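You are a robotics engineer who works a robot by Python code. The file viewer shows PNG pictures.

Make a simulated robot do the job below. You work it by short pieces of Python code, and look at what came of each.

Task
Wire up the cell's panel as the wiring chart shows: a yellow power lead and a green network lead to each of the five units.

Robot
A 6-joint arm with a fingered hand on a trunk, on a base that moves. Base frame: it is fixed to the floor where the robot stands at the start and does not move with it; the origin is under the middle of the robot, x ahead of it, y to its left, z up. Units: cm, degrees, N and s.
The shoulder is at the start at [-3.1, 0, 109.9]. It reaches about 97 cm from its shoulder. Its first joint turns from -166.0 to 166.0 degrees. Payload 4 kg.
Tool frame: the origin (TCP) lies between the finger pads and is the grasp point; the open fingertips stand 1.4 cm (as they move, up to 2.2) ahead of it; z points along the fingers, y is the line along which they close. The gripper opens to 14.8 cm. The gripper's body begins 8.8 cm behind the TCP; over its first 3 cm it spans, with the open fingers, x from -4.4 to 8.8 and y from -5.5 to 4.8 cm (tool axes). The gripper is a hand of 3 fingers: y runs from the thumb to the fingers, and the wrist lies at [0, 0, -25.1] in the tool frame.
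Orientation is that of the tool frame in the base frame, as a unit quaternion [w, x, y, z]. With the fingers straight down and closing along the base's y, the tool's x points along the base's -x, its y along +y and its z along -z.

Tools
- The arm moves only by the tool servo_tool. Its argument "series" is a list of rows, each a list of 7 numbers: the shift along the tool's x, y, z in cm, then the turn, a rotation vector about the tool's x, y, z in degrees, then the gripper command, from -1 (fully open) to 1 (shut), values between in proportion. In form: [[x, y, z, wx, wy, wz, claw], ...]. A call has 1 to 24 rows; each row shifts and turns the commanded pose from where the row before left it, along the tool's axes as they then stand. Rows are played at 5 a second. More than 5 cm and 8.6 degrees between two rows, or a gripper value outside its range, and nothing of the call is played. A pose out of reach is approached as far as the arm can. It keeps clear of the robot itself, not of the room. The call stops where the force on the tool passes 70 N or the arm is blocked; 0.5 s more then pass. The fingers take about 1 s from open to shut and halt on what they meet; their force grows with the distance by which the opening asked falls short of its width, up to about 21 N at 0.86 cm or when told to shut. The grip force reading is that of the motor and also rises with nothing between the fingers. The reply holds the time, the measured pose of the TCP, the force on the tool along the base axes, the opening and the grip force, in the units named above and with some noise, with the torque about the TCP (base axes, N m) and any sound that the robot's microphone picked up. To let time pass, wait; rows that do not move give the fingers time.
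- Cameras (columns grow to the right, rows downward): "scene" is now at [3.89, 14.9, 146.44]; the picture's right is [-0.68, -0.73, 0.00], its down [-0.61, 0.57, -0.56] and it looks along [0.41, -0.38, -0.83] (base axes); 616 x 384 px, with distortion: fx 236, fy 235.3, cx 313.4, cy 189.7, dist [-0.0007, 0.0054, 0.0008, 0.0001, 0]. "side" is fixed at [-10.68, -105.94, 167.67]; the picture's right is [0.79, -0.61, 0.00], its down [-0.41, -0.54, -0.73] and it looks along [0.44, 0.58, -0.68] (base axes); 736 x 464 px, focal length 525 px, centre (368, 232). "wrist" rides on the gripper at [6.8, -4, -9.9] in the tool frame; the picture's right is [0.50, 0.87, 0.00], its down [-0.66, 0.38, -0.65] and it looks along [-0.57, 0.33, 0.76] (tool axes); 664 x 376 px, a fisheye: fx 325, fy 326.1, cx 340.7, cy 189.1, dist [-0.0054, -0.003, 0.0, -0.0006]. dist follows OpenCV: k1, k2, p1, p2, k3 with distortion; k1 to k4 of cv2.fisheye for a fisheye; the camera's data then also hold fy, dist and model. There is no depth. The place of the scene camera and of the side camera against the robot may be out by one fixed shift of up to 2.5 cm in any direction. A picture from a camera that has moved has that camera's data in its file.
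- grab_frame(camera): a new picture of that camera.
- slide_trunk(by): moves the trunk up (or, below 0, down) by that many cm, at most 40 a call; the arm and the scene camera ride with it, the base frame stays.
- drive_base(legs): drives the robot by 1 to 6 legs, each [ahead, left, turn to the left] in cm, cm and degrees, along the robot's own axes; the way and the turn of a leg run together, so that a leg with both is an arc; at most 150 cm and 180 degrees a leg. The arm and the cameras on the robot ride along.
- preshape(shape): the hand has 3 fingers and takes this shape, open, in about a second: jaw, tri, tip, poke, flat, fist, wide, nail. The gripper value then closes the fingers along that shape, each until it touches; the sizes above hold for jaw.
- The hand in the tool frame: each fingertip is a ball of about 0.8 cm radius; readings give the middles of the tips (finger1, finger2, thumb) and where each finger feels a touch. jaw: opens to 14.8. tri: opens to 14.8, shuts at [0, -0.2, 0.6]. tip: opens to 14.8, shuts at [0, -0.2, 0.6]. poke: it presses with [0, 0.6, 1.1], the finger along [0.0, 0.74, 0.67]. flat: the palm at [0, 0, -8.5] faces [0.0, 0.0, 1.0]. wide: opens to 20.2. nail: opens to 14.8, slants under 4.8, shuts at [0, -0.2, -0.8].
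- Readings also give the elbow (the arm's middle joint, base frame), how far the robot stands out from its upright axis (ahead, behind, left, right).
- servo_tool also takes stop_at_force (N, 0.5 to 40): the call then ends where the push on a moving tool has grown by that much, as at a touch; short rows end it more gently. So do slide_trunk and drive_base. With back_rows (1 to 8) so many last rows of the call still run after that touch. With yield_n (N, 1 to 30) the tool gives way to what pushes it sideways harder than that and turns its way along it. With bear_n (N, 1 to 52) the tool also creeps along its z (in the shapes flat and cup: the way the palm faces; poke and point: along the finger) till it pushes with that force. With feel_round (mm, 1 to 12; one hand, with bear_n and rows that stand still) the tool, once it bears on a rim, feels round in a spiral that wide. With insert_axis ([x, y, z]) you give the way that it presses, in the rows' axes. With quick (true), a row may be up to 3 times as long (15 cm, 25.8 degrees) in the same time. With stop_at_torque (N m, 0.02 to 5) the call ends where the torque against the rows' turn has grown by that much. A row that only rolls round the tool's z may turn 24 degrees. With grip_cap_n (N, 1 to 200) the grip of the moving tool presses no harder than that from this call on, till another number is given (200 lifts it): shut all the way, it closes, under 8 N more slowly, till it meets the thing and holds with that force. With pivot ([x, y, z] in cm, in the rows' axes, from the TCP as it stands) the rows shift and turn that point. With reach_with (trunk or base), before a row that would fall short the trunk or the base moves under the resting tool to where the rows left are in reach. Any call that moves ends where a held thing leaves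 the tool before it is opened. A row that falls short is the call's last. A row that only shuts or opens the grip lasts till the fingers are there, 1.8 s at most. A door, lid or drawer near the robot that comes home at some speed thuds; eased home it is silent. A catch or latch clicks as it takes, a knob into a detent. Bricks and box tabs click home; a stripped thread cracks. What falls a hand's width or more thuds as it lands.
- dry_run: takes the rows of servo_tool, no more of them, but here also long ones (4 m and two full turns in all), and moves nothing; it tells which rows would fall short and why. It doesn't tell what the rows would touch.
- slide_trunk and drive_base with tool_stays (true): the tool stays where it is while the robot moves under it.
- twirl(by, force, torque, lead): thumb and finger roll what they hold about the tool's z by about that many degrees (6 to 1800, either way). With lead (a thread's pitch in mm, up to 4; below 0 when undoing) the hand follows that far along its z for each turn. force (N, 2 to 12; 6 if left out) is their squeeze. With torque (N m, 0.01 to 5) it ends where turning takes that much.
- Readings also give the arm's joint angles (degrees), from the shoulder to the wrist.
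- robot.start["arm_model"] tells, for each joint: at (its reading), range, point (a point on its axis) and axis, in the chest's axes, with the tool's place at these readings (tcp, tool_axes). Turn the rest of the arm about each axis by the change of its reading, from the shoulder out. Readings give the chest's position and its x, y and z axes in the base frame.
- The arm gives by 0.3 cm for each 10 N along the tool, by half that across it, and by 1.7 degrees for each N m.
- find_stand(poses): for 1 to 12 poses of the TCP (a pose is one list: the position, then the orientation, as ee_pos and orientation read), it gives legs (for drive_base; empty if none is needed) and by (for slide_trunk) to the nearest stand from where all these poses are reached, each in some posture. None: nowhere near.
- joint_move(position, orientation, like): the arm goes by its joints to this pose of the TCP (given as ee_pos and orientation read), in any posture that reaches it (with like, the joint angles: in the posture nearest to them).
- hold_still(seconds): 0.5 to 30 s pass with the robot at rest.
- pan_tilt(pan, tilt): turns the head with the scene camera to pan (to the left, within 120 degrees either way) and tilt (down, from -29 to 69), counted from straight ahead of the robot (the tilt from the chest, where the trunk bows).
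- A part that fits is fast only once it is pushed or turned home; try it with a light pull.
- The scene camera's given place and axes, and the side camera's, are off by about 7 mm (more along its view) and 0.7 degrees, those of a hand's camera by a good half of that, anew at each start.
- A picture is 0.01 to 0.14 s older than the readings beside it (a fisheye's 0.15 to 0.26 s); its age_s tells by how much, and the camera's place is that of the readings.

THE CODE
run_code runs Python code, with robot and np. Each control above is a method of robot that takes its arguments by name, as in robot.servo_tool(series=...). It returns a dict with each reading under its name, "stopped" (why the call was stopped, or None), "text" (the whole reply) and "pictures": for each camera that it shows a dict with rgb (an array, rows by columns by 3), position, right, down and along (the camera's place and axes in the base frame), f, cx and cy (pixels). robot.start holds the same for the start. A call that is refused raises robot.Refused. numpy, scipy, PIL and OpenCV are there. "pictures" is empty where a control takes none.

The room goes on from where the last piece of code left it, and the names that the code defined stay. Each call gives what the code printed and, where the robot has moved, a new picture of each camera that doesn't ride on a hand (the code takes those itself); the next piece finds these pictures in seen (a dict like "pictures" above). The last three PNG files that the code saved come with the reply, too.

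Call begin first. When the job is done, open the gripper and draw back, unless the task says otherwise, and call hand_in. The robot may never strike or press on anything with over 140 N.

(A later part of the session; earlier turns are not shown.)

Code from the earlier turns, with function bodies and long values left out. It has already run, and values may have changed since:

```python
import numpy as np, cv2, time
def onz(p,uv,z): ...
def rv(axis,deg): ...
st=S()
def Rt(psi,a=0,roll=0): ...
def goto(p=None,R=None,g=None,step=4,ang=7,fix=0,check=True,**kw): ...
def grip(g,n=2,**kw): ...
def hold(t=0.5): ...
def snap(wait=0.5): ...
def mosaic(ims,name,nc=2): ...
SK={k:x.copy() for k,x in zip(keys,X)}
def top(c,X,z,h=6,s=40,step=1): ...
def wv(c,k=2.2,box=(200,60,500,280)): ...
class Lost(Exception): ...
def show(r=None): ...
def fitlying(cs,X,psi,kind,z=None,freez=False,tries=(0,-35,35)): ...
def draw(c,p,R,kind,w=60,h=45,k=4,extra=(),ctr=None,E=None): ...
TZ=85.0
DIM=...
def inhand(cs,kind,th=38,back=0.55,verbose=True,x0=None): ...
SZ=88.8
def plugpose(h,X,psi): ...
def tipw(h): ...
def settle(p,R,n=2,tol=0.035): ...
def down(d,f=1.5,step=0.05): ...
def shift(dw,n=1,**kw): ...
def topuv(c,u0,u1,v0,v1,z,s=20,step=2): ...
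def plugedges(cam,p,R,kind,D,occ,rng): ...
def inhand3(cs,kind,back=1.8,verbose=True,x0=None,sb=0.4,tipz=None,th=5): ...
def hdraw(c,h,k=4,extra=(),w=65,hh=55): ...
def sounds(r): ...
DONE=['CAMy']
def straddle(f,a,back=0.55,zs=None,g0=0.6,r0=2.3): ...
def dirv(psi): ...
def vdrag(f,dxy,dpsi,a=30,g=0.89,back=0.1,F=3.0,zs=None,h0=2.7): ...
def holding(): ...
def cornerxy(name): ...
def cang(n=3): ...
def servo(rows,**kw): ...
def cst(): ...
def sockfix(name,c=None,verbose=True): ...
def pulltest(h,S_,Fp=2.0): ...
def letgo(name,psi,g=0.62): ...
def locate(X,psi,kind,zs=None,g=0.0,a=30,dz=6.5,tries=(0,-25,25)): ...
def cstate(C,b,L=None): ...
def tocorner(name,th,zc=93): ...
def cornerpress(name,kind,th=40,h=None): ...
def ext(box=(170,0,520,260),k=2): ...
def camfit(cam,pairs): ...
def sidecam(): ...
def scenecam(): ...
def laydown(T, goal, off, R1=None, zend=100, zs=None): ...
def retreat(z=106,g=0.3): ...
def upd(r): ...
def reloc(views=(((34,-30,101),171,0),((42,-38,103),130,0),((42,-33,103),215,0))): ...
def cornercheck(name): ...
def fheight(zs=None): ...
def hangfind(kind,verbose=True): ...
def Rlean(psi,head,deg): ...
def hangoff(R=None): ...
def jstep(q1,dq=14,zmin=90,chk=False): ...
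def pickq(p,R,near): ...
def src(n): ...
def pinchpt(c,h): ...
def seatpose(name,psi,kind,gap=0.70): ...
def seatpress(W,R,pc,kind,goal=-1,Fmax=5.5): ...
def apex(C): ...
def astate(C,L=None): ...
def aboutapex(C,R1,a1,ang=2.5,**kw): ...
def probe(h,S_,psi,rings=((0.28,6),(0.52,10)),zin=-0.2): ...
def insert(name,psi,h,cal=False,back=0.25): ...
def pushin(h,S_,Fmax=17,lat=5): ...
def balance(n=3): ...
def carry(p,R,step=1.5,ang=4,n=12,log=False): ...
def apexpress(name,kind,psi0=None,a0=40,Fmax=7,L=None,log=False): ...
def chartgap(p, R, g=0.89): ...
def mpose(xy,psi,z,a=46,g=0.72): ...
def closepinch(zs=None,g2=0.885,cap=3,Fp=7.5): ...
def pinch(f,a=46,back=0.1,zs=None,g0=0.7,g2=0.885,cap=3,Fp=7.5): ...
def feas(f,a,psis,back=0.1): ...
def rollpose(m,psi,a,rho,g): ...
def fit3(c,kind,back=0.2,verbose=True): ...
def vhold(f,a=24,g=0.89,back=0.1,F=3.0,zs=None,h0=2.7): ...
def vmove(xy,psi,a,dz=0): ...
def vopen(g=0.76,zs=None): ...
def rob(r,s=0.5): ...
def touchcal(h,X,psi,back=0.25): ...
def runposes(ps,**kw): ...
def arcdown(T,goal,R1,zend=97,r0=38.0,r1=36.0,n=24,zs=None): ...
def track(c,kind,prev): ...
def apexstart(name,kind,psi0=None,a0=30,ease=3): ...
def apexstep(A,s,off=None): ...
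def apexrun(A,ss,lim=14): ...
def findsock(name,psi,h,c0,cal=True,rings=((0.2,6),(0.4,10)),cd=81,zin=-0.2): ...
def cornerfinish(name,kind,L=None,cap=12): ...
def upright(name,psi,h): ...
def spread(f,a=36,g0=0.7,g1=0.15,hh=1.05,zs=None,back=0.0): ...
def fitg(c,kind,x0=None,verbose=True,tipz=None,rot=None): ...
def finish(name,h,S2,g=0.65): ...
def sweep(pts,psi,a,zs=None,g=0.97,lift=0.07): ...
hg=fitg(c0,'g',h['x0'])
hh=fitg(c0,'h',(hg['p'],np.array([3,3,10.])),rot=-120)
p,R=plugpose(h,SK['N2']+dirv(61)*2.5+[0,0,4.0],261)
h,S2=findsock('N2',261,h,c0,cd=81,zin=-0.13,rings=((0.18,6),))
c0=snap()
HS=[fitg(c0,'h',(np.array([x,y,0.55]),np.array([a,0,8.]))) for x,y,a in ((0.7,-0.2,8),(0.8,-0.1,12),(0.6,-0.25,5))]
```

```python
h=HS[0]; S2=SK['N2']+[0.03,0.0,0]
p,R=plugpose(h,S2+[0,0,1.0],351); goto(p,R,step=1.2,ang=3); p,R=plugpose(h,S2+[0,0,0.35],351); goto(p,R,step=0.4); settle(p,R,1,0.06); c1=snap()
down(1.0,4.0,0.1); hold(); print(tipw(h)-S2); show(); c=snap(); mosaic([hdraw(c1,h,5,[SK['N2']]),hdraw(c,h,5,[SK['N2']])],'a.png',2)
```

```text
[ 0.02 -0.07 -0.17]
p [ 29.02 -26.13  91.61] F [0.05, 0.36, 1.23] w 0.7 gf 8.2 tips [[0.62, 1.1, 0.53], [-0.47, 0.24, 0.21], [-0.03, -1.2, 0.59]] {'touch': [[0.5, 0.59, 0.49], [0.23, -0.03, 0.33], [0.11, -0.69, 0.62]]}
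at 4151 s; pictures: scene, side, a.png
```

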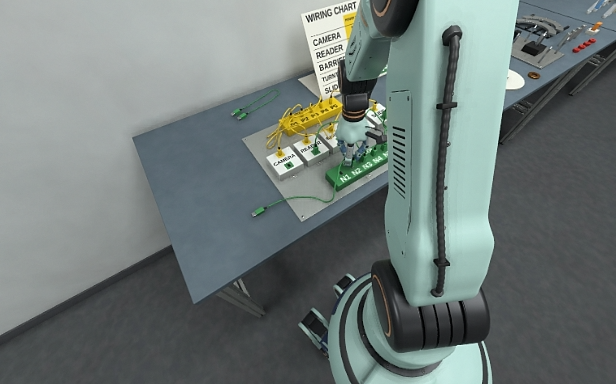

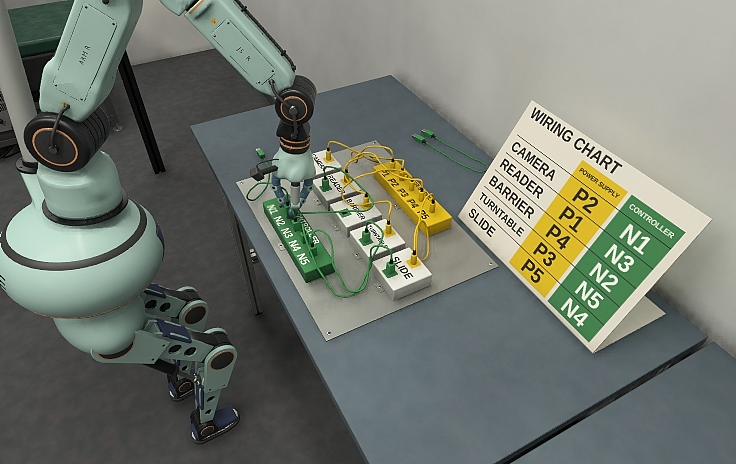

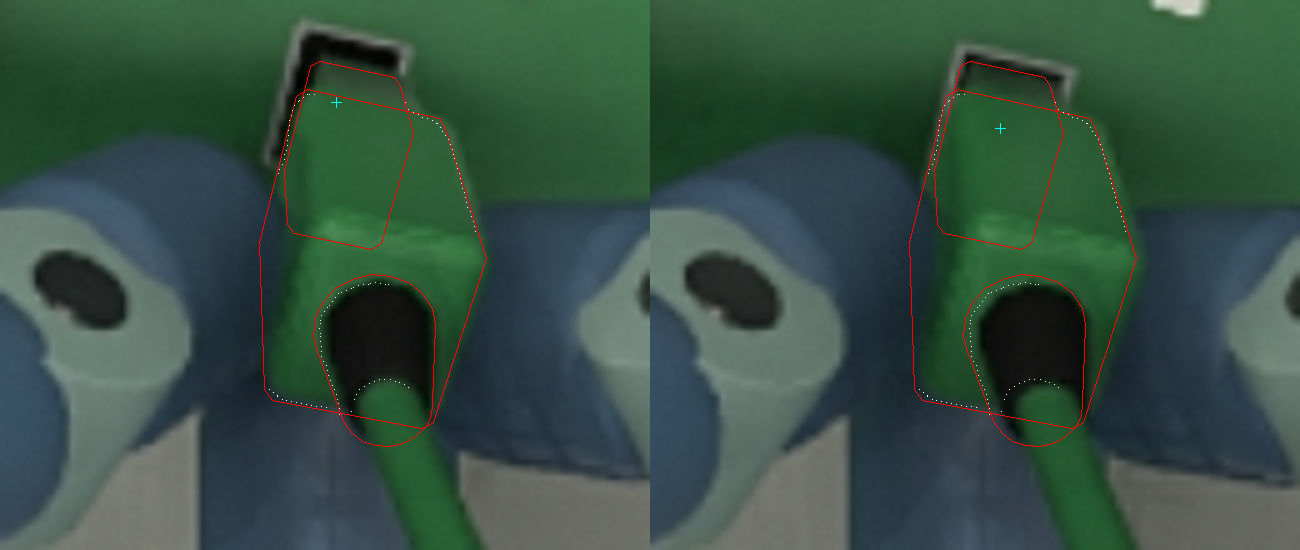

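```python
log=[]
for k in range(8):
    shift([0,0,-0.11]); hold(); F=st.r['mean force']; log.append((round(float(tipw(h)[2]-S2[2]),2),F))
    if F[2]>6.3 or not holding(): break
print(log); show(); c=snap(); mosaic([hdraw(c,h,5,[SK['N2']])],'a.png',1)
```

```text
[(-0.17, [0.66, 0.61, 2.28]), (-0.25, [0.68, 0.03, 4.35]), (-0.33, [1.39, -0.28, 6.12]), (-0.45, [0.46, -0.25, 5.85]), (-0.51, [0.94, -0.13, 5.91]), (-0.59, [1.5, 0.21, 8.07])]
p [ 29.08 -26.12  91.2 ] F [1.5, 0.21, 8.07] w 0.68 gf 11.9 tips [[0.62, 1.1, 0.53], [-0.23, 0.04, 0.2], [-0.03, -1.2, 0.59]] {'touch': [[0.34, 0.59, 0.47], [0.2, 0.01, 0.28], [0.14, -0.75, 0.59]]}
at 4158 s; pictures: scene, side, a.png
```

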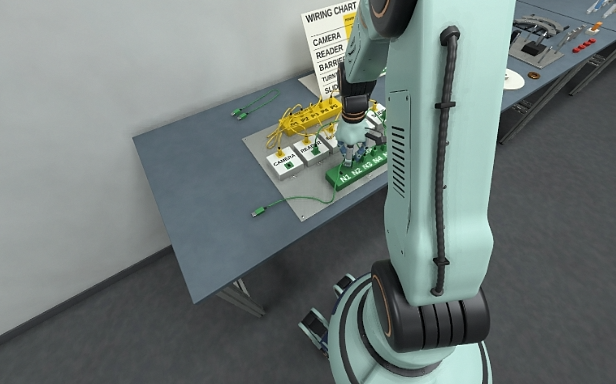

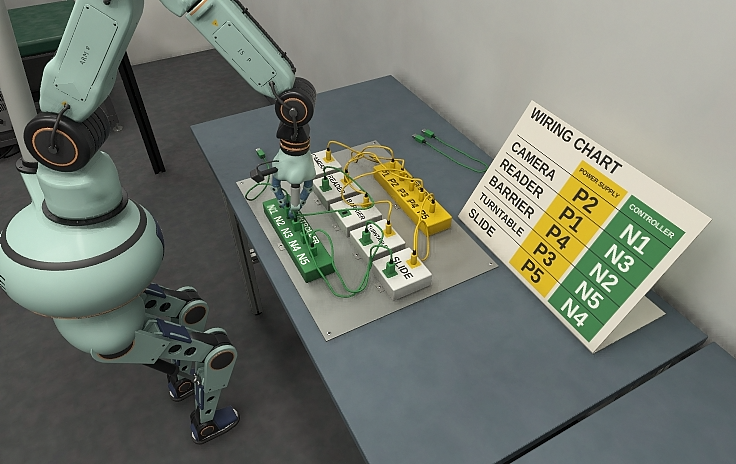

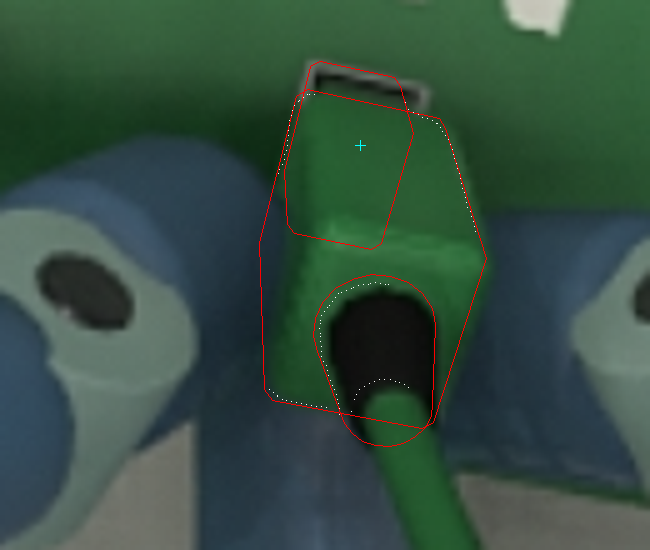

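```python
shift([0.04,0,0.24],3); hold(); show(); L=[hdraw(snap(),h,4,[SK['N2']])]
grip(0.9,2); grip(0.8,2); grip(0.72,2); c=snap(); show(); L.append(draw(c,SK['N2']+[0,0,1.265+0.7],Rt(81),'g',65,55,4)); mosaic(L,'a.png',2)
```

```text
p [ 29.03 -26.13  91.25] F [0.19, 0.43, 2.37] w 0.57 gf 10.5 tips [[0.62, 1.1, 0.53], [-0.28, 0.2, 0.2], [-0.03, -1.2, 0.59]] {'touch': [[0.43, 0.68, 0.53], [0.21, 0.0, 0.33], [0.09, -0.74, 0.56]]} 
p [ 29.02 -26.    91.13] F [0.57, 1.49, 1.58] w 2.17 gf 0.1 tips [[1.69, 0.94, 0.57], [-1.56, 0.93, 0.57], [0.0, -1.97, 0.67]] {}
at 4164 s; pictures: scene, side, a.png
```

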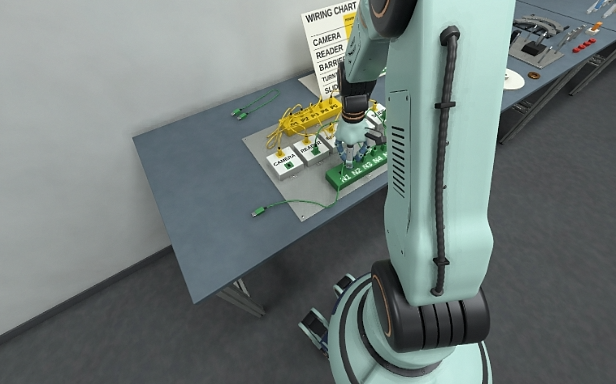

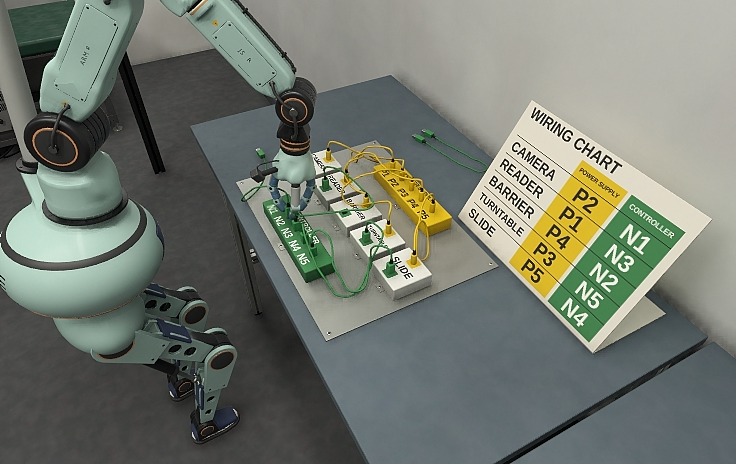

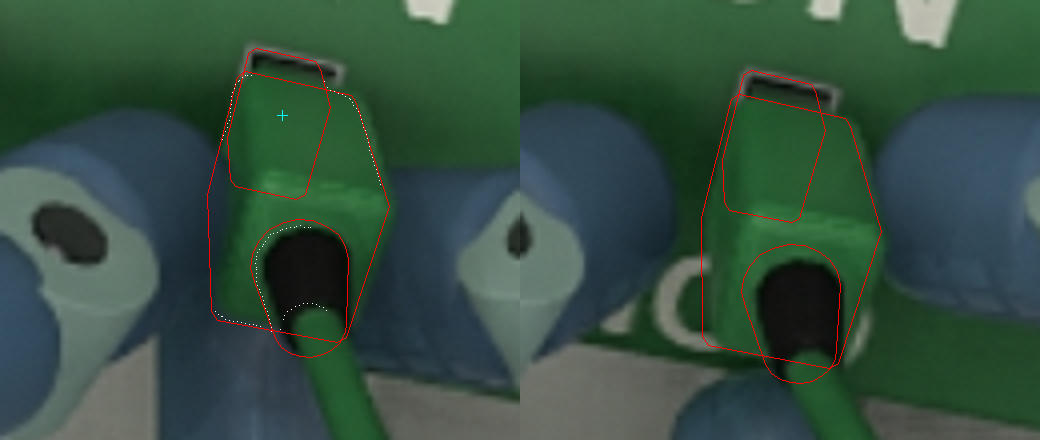

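```python
p=SK['N2']+[0,0,2.55]-0.08*dirv(171); R=Rt(231,0)
goto(p,R,g=0.69,step=0.2,ang=2,stop_at_force=4); settle(p,R,2,0.05); c1=snap(); show()
grip(0.8,2); grip(1.0,3,grip_cap_n=6); hold(); grip(1.0,2,grip_cap_n=14); hold(); c=snap(); show()
pv=SK['N2']+[0,0,1.265+0.7]; mosaic([draw(x,pv,Rt(81),'g',65,55,4) for x in (c1,c)],'a.png',2)
```

```text
p [ 28.05 -25.94  91.43] F [-0.09, 0.04, -0.34] w 2.3 gf 0.0 tips [[1.66, 0.93, 0.59], [-1.69, 0.92, 0.6], [0.0, -1.94, 0.65]] {} 
p [ 28.05 -25.94  91.43] F [0.52, 0.0, 1.68] w 1.47 gf 9.7 tips [[1.08, 0.75, 0.44], [-0.91, 0.51, 0.41], [0.04, -1.51, 0.53]] {'touch': [[0.82, 0.27, 0.52], [-0.42, 0.19, 0.35], [0.27, -0.93, 0.49]]}
at 4173 s; pictures: scene, side, a.png
```

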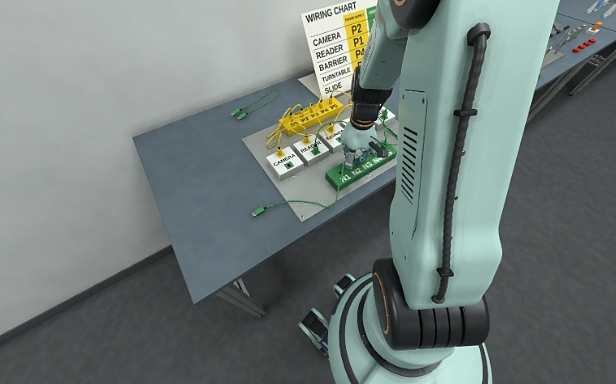

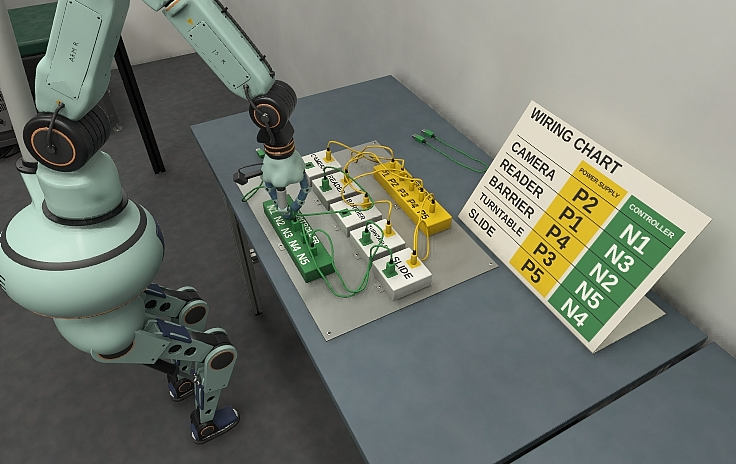

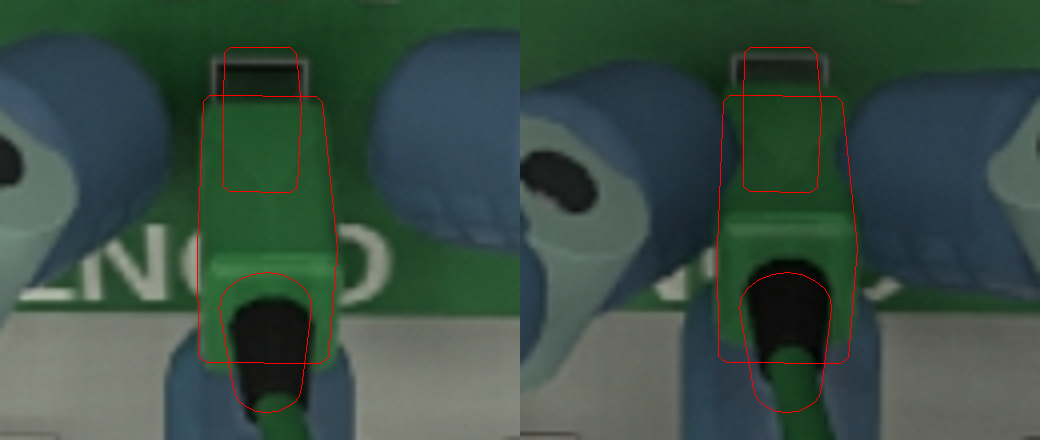

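```python
h=dict(h); h['R']=rv([0,0,1],-120); h['tip']=st.R.T@(SK['N2']+[0,0,-0.58]-st.p); h['p']=h['tip']-[0,0,2.545]; h['E']=None; S2=SK['N2'].copy()
grip(1.0,2,grip_cap_n=21); ok,z=pushin(h,S2); c=snap(); L=[hdraw(c,h,4,[SK['N2']])]; show()
if ok:
    okp=pulltest(h,S2); print(okp)
    if okp:
        L=letgo('N2',81,0.7); DONE.append('N2'); st.rot=0; shift([0,0,2],2); retreat(); L.append(draw(snap(),SK['N2']+[0,0,1.26],Rt(81),'g',65,55,4)); mosaic([ext((200,110,460,320),3)],'b.png',1)
mosaic(L,'a.png',len(L))
```

```text
first contact [ 0.08  0.02 -0.59] [0.16, -0.3, 0.58]
heard snap
[(-0.66, 1.7), (-0.63, 2.9), (-0.66, 5.2), (-0.73, 8.1), (-0.77, 10.0), (-0.87, 10.4), (-0.88, 12.0), (-0.94, 12.8), (-1.02, 13.8), (-0.98, 14.8), (-1.27, 12.3), (-1.27, 12.8), (-1.46, 11.9), (-1.53, 13.4)] F [1.58, -1.2, 13.4] ['snap']
p [ 28.33 -26.04  90.48] F [1.75, -1.31, 13.31] w 1.41 gf 21.0 tips [[0.83, 0.92, 0.38], [-0.65, 0.42, 0.21], [-0.03, -1.23, 0.41]] {'touch': [[0.56, 0.49, 0.39], [-0.13, 0.06, 0.21], [0.19, -0.84, 0.45]]} 
pull [2.8, -0.7, -2.47] rise 0.29
True
retreat [ 28.21 -25.95 105.9 ] [0.14, 0.02, -0.43]
at 4209 s; pictures: scene, side, b.png, a.png
```

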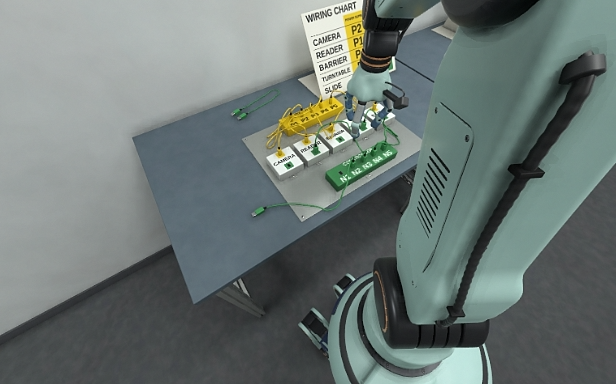

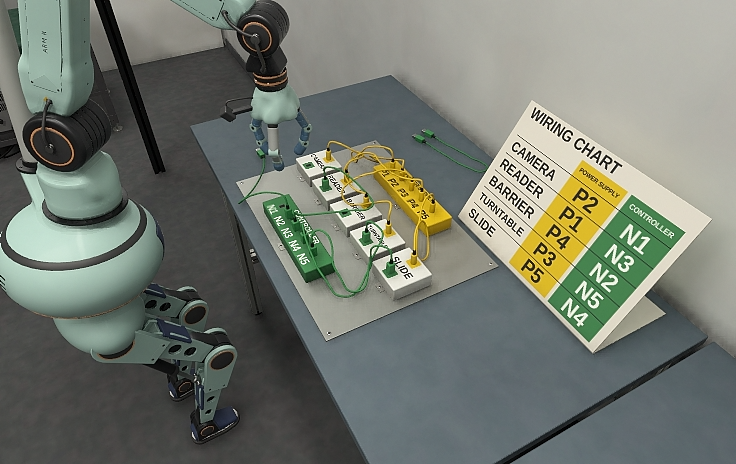

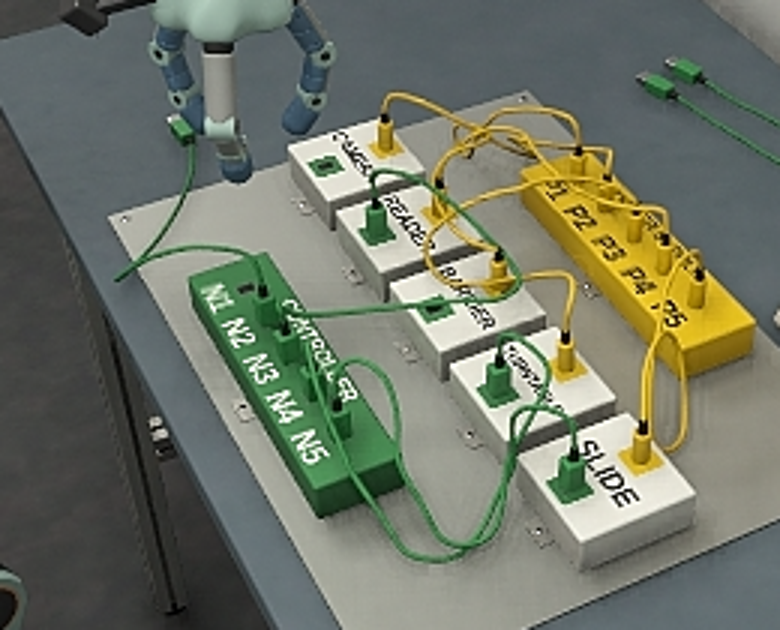

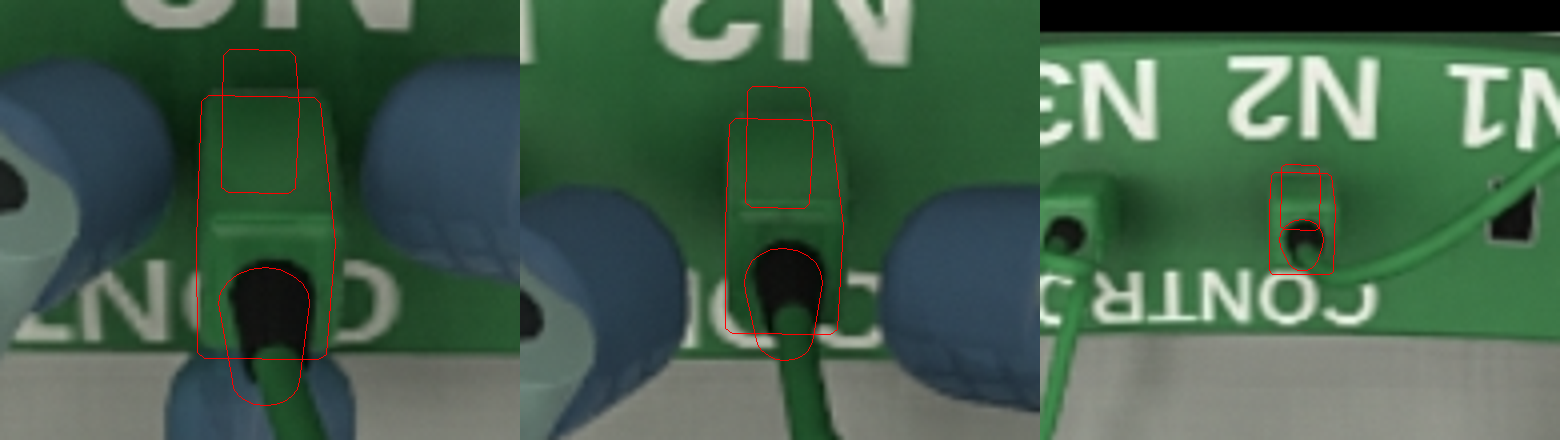

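```python
goto((37,-32,105),Rt(200,0),g=-0.5); cb=snap(); mosaic([top(cb,SK['BARg'],SZ,8,45,2)],'b.png',1)
X=onz(seen['scene'],(258,211),TZ+0.6)[0]; print(X)
goto((34,-15,106),Rt(150,10),g=0.0); goto((X[0]-1,X[1],99),Rt(88,30),g=0.0); goto((X[0]-1,X[1],TZ+6.5),Rt(88,30),g=0.0); c=snap(); FF={}
for k in 'gh':
    FF[k]=f=fitlying(c,X,88,k,z=TZ+DIM[k]['h']/2); print(k,f['x'],f['err'],f['e90'])
mosaic([top(c,X,TZ+0.7,6,50)],'a.png',1)
```

```text
[38.12  3.95 85.6 ]
g [36.65  3.79 83.24 85.61 -0.    0.  ] 0.2165869178730233 0.6134837409116702
h [36.71  3.78 83.27 85.73 -0.   -0.  ] 0.7945131944662371 0.8704524375167431
at 4217 s; pictures: scene, side, b.png, a.png
```

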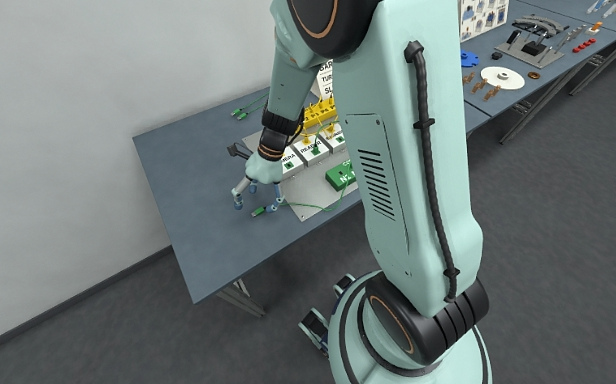

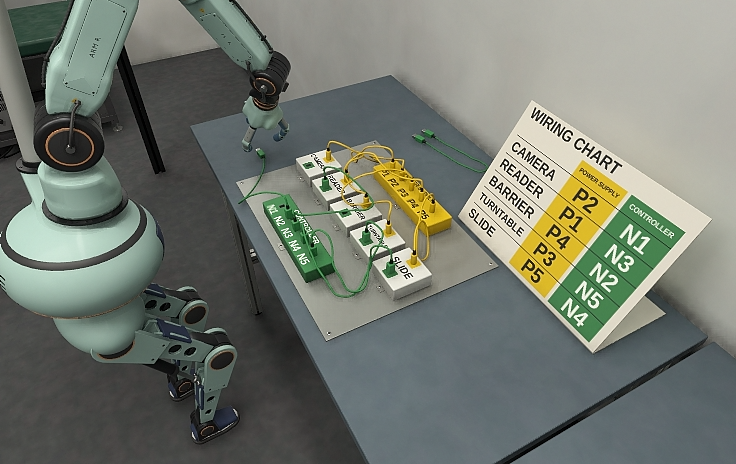

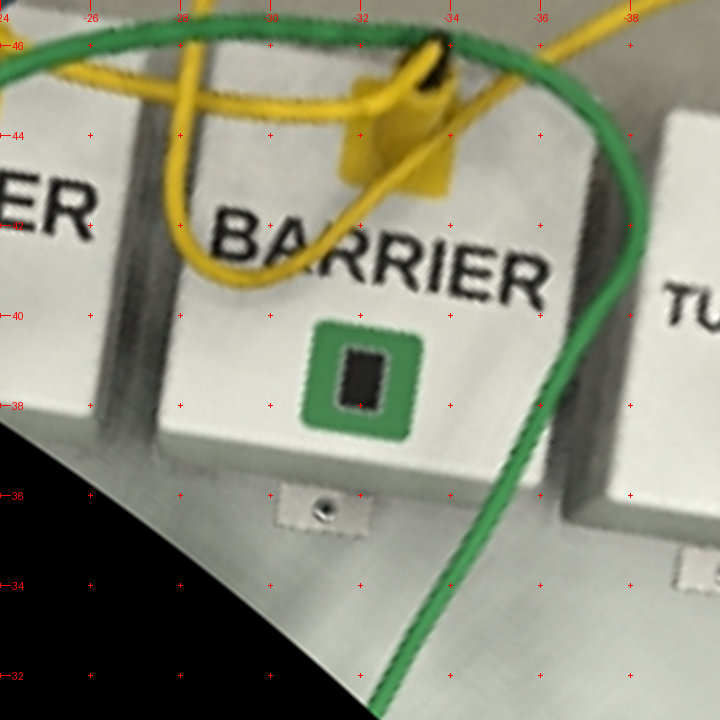

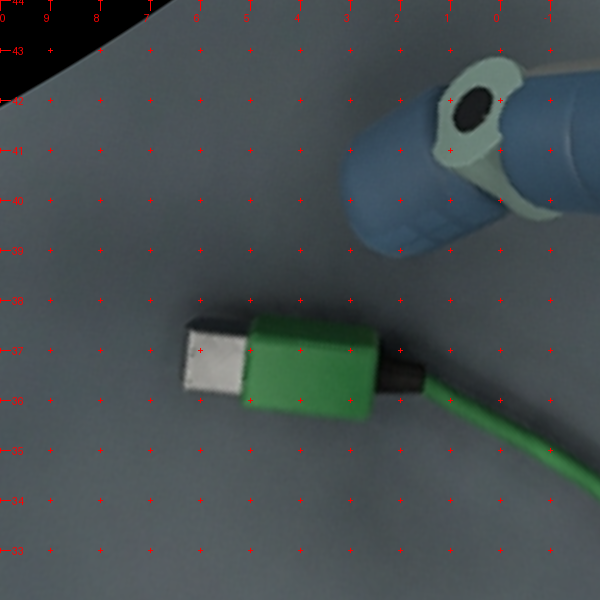

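```python
f=FF['g']; f2,p,R=feas(f,46,[f['psi']])
c=pinch(f,46,back=0.05,g0=0.66,g2=0.855,cap=4,Fp=3)
hh=inhand(c,'g',45,0.1); st.th=46
carry(st.p+[0.5,-3.0,5.2],Rt(92,38),0.8,3,12,'g')
A=apexstart('CAM_FL','g',116,28); print(A['t']['th'],A['t']['roll']); mosaic([wv(snap(),1.6,(100,0,664,376))],'a.png',1)
A['W'][2:,3]=[0.45,0.3,0.2,0.15]
ok=apexrun(A,[0.8,1.2,1.5,1.75,2.0,2.25,2.5,2.75,3.0,3.33,3.67,4.0,4.33,4.67],lim=13)
```

```text
83.23540971943969 [24.  2.] [24.  1.] [ 20.  32.   0. 122.  64.  55.  21.]
touch dz -0.12 0 [[1.39, 1.3, 1.46], [-1.37, 1.3, 1.49], None]
pressed 2 height 0.78 [-0.86, -1.01, 5.16]
closed, height 0.77
p [36.78  3.95 86.53] F [0.15, -0.04, 1.08] w 1.83 gf 3.8 tips [[1.4, 0.57, 0.54], [-1.36, 0.51, 0.52], [-0.02, -1.37, 0.38]] {'touch': [[1.05, 0.78, 0.56], [-0.77, 0.56, 0.5], None]} 
p [36.81  3.94 87.96] F [0.03, 0.31, 0.31] w 1.86 gf 3.7 tips [[1.4, 0.57, 0.54], [-1.36, 0.51, 0.52], [-0.02, -1.37, 0.38]] {'touch': [[0.85, 0.65, 0.46], [-0.74, 0.59, 0.57], None]} 
inhand tip [-0.04 -0.97  2.66] ang [42.2 -1.6 -1.1] fing [-0.   -0.32 -0.05] n [81, 16, 8] err 0.16
 at [37.3  1.  93.2] th 46 yaw 0 off 0.32 back 0.14 w 1.86 gf 4.1
inhand tip [ 0.05 -1.09  2.52] ang [47.1  0.8  4.1] fing [ 0.01 -0.23 -0.13] n [88, 65, 0] err 0.28
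47.56153233393595 4.573890223231483
s 0.80 off 0.00 th 47 roll 4.5 yaw 0.6 l [ 0.01 -0.23 -0.12] n 154 e 0.26 F [ 0.3 -0.2  0.4] [1, 1, 0] 2.02
s 1.20 off 0.11 th 44 roll 4.2 yaw 0.3 l [ 0.04 -0.24 -0.1 ] n 154 e 0.24 F [ 0.1 -0.7 -0.9] [1, 1, 0] 2.05
s 1.50 off 0.14 th 39 roll 4.3 yaw 1.0 l [ 0.05 -0.16 -0.12] n 161 e 0.26 F [ 0.  -0.2  0.1] [1, 1, 0] 2.05
s 1.75 off 0.14 th 34 roll 2.1 yaw 1.3 l [ 0.05 -0.11 -0.16] n 162 e 0.38 F [-0.2 -1.3 -0.7] [1, 1, 0] 2.05
s 2.00 off 0.08 th 33 roll 1.3 yaw 1.5 l [ 0.06  0.07 -0.19] n 162 e 0.31 F [-0.5 -1.2 -0.9] [1, 1, 0] 2.05
s 2.25 off 0.09 th 34 roll 0.6 yaw 1.2 l [ 0.07  0.15 -0.2 ] n 162 e 0.36 F [-0.1 -0.9 -0.5] [1, 1, 0] 2.04
s 2.50 off 0.08 th 35 roll 0.4 yaw 0.8 l [ 0.05  0.21 -0.22] n 162 e 0.30 F [ 0.5 -1.2 -0.3] [1, 1, 0] 2.04
s 2.75 off 0.08 th 31 roll 0.2 yaw 2.3 l [ 0.05  0.24 -0.25] n 154 e 0.28 F [ 0.2 -0.4 -0.2] [1, 1, 0] 2.04
s 3.00 off 0.07 th 31 roll -0.3 yaw 2.7 l [ 0.05  0.32 -0.28] n 152 e 0.27 F [ 0.1 -1.5 -0.4] [1, 1, 0] 2.04
s 3.33 off 0.06 th 27 roll -3.0 yaw 2.4 l [ 0.07  0.48 -0.19] n 163 e 0.35 F [ 0.1 -1.6 -1. ] [1, 1, 0] 2.06
s 3.67 off -0.06 th 21 roll -1.8 yaw 1.3 l [ 0.07  0.56 -0.23] n 172 e 0.41 F [ 0.2 -0.8 -0.4] [1, 1, 1] 2.05
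s 4.00 off -0.00 th 21 roll -1.4 yaw 1.4 l [ 0.07  0.58 -0.23] n 172 e 0.42 F [-0.1 -1.2 -0.2] [1, 1, 1] 2.05
s 4.33 off -0.01 th 18 roll -2.5 yaw 1.9 l [ 0.07  0.66 -0.22] n 182 e 0.41 F [-0.1 -2.   0. ] [1, 1, 1] 2.06
s 4.67 off -0.08 th 14 roll -1.8 yaw 4.8 l [ 0.05  0.76 -0.29] n 163 e 0.31 F [-0.2 -0.5  0.3] [1, 0, 1] 1.97
Traceback (most recent call last):
  File "code283", line 7, in <module>
    ok=apexrun(A,[0.8,1.2,1.5,1.75,2.0,2.25,2.5,2.75,3.0,3.33,3.67,4.0,4.33,4.67],lim=13)
Lost: lost at apex
at 4284 s; pictures: scene, side, a.png, b.png
```

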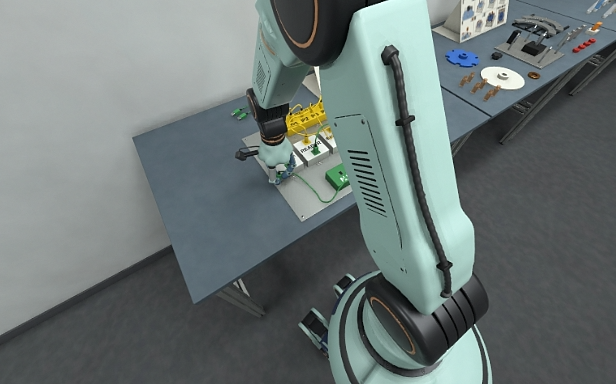

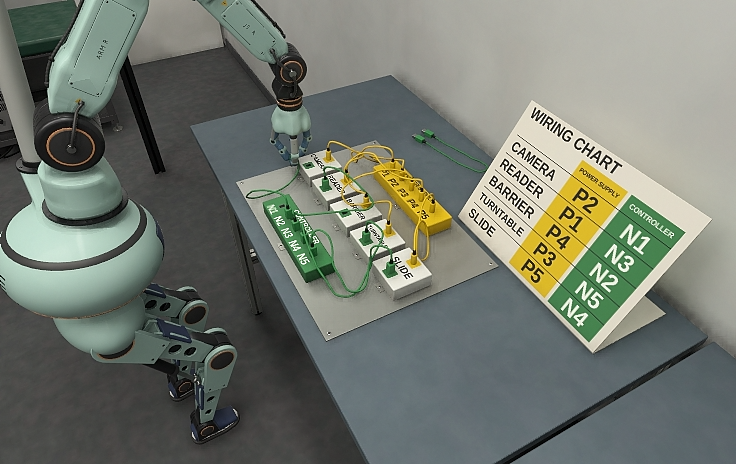

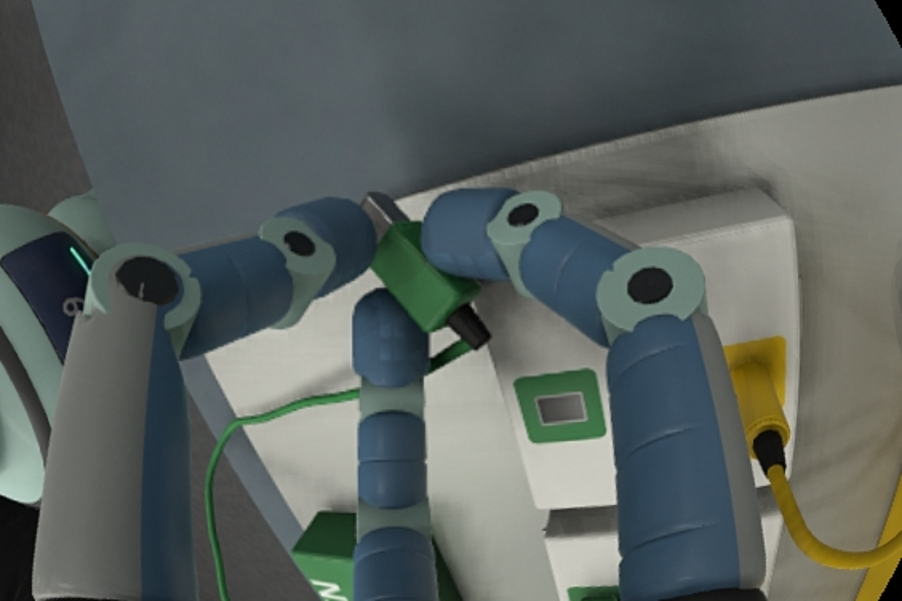

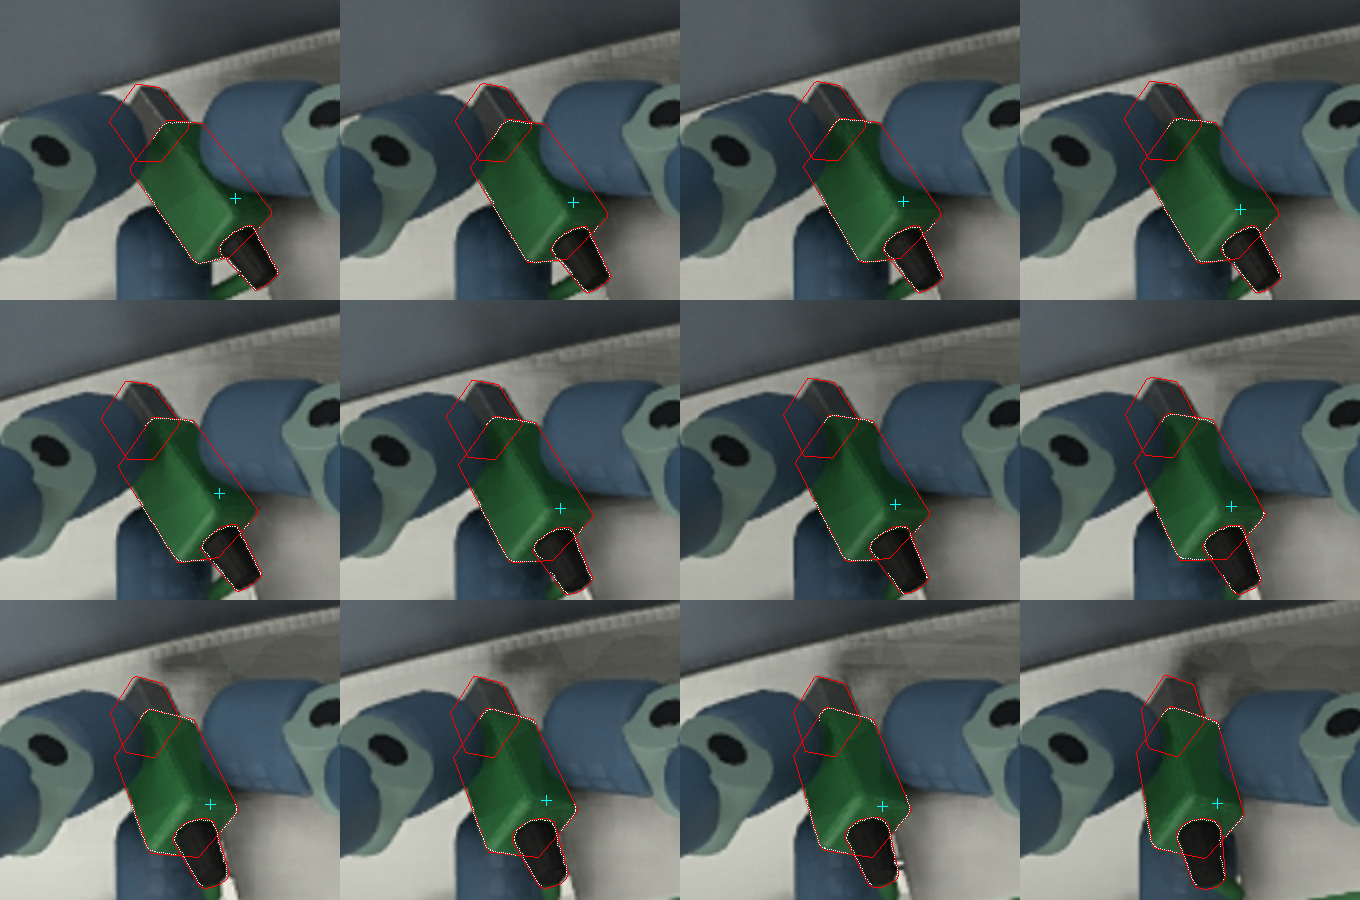

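```python
c=snap(); show(); mosaic([wv(c,3,(220,60,500,376))],'a.png',1); mosaic([ext((240,110,360,220),7)],'b.png',1)
```

```text
p [40.57 -6.95 89.06] F [-0.75, 1.28, 0.25] w 1.97 gf 3.2 tips [[1.22, 0.74, 0.37], [-1.11, 0.63, 0.45], [0.01, -1.55, 0.5]] {'touch': [[0.69, 0.5, 0.32], [-0.74, 0.49, 0.48], [0.06, -0.9, 0.59]]}
at 4284 s; pictures: scene, side, a.png, b.png
```

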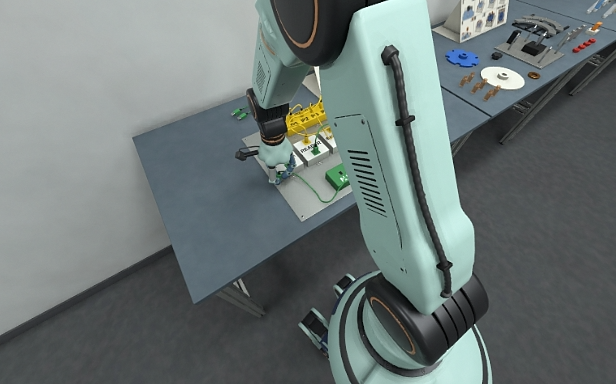

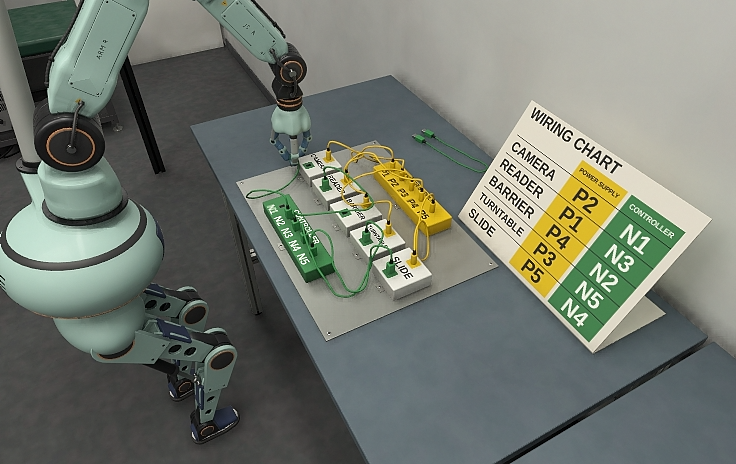

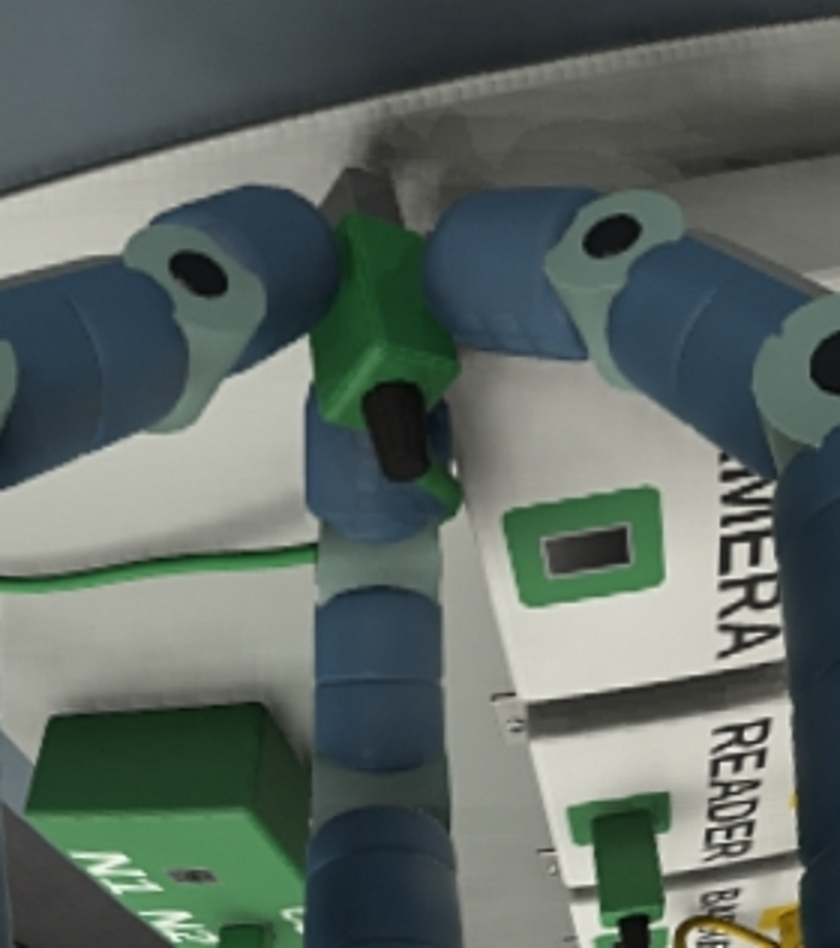

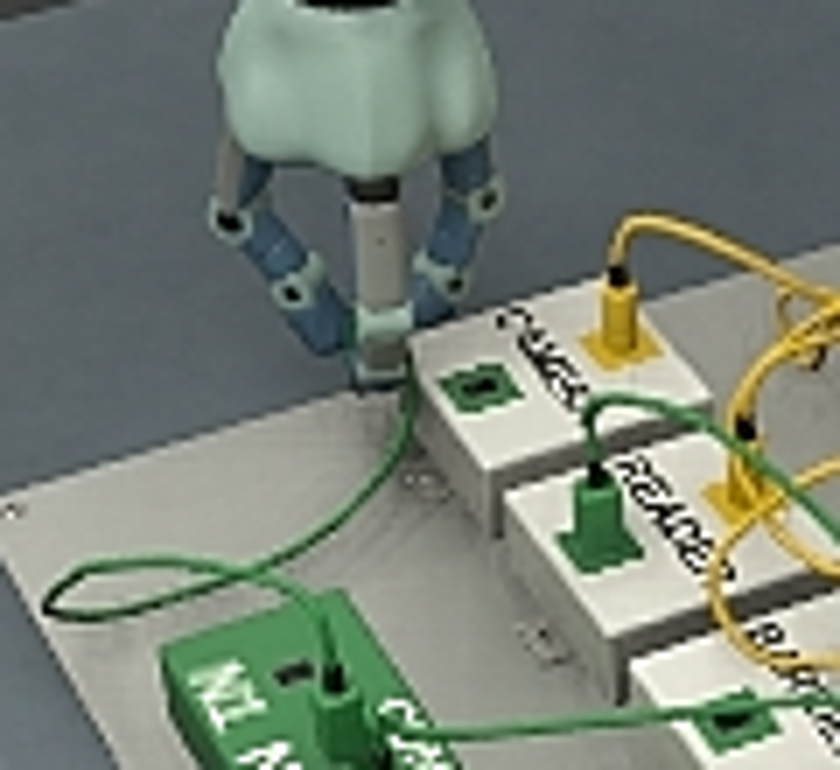

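```python
A['W'][-1,3]=0.0; A['off']=-0.05
try: apexstep(A,5.0)
except Lost as e: print(e); hold(); show()
h=cornerfinish('CAM_FL','g',[],12); c=snap(); mosaic([wv(c,3,(220,60,500,376))],'c.png',1); mosaic([ext((240,90,360,220),6)],'b.png',1)
```

```text
s 5.00 off -0.05 th 10 roll -5.0 yaw 7.6 l [ 0.04  0.82 -0.23] n 167 e 0.32 F [ 0.3 -1.5 -0. ] [1, 1, 1] 1.96
out -0.17 side -0.06 z 2.91 Fb 2.3 Fz 0.1 [True, True, True] 1.96
out -0.11 side 0.01 z 2.75 Fb 0.5 Fz 0.2 [True, True, True] 1.96
balance (array([ 0.08, -0.12]), array([1.43, 1.28, 1.55]))
p [39.66 -6.3  94.64] F [0.06, 0.11, -0.14] w 1.23 gf 8.4 tips [[0.82, 0.87, 0.4], [-0.61, 0.36, 0.27], [0.06, -1.31, 0.53]] {'touch': [[0.63, 0.34, 0.38], [-0.26, 0.23, 0.37], [0.21, -0.77, 0.5]]} 
fitg p [ 0.15 -0.03  0.61] tip [ 0.25 -0.11  3.15] ang [  1.3   2.6 -21.3] bias -0.20 n [83, 71, 0] err 0.26
at 4295 s; pictures: scene, side, a.png, c.png, b.png
```

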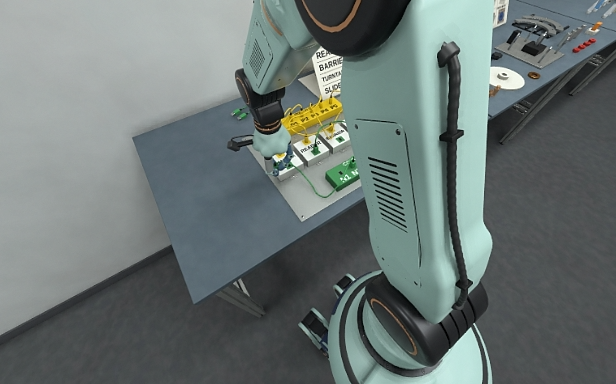

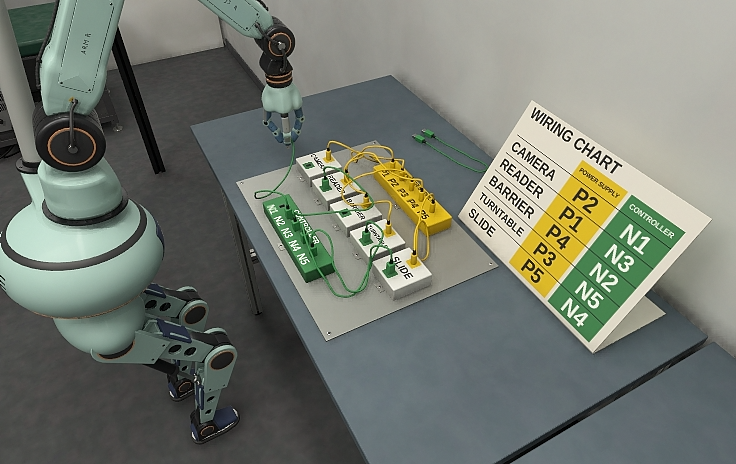

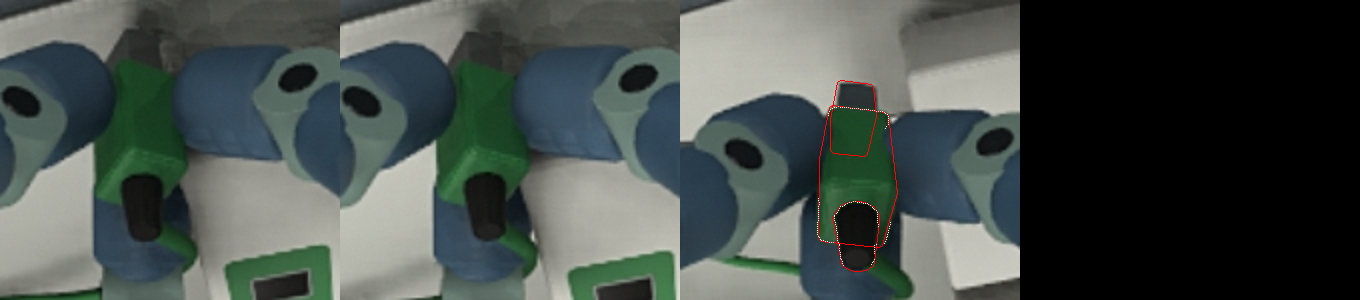

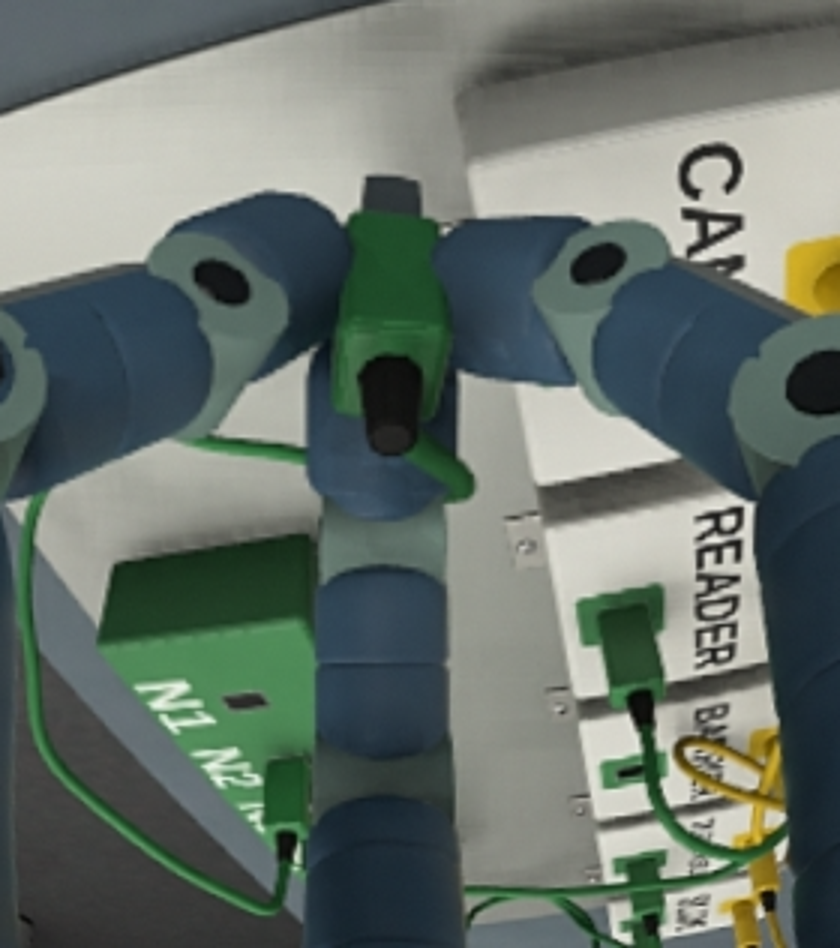

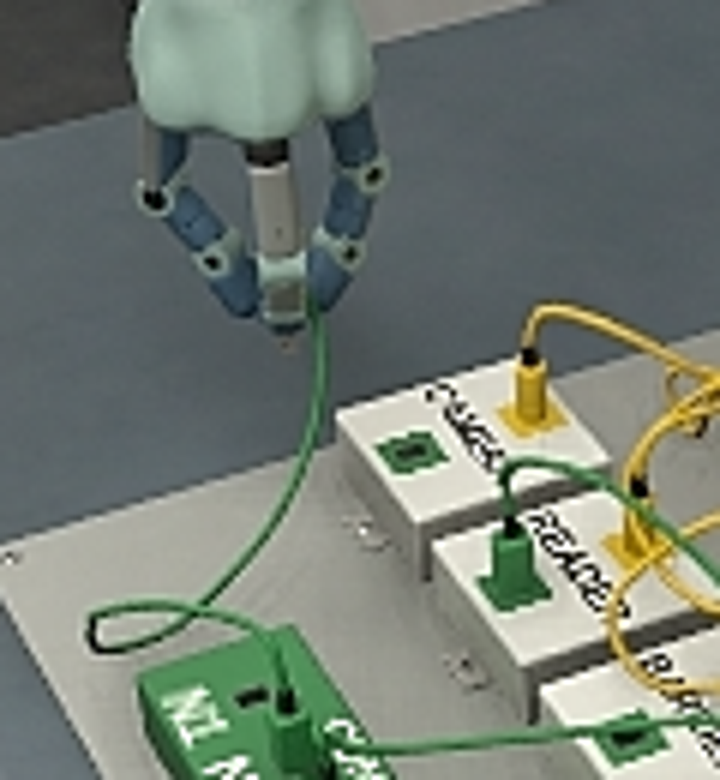

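```python
st.rot=-120
carry((35,-14,99.5),Rt(100,0),3,8); carry((35,-28,98),Rt(55,0),3,8); c0=snap(0.5); h=fitg(c0,'h'); show()
mosaic([hdraw(c0,h,5)],'a.png',1); mosaic([wv(c0,2,(100,0,600,376))],'c.png',1); mosaic([ext((220,110,420,290),4)],'b.png',1)
```

```text
fitg p [ 0.51 -0.27  0.04] tip [ 0.47 -0.28  2.59] ang [0.7 0.6 6.7] bias -0.85 n [62, 76, 0] err 0.31
p [ 35.04 -28.13  98.03] F [0.02, -0.01, -0.57] w 1.23 gf 8.7 tips [[0.82, 0.87, 0.4], [-0.61, 0.36, 0.27], [0.06, -1.31, 0.53]] {'touch': [[0.71, 0.43, 0.28], [-0.33, 0.29, 0.43], [0.27, -0.8, 0.49]]}
at 4299 s; pictures: scene, side, a.png, c.png, b.png
```

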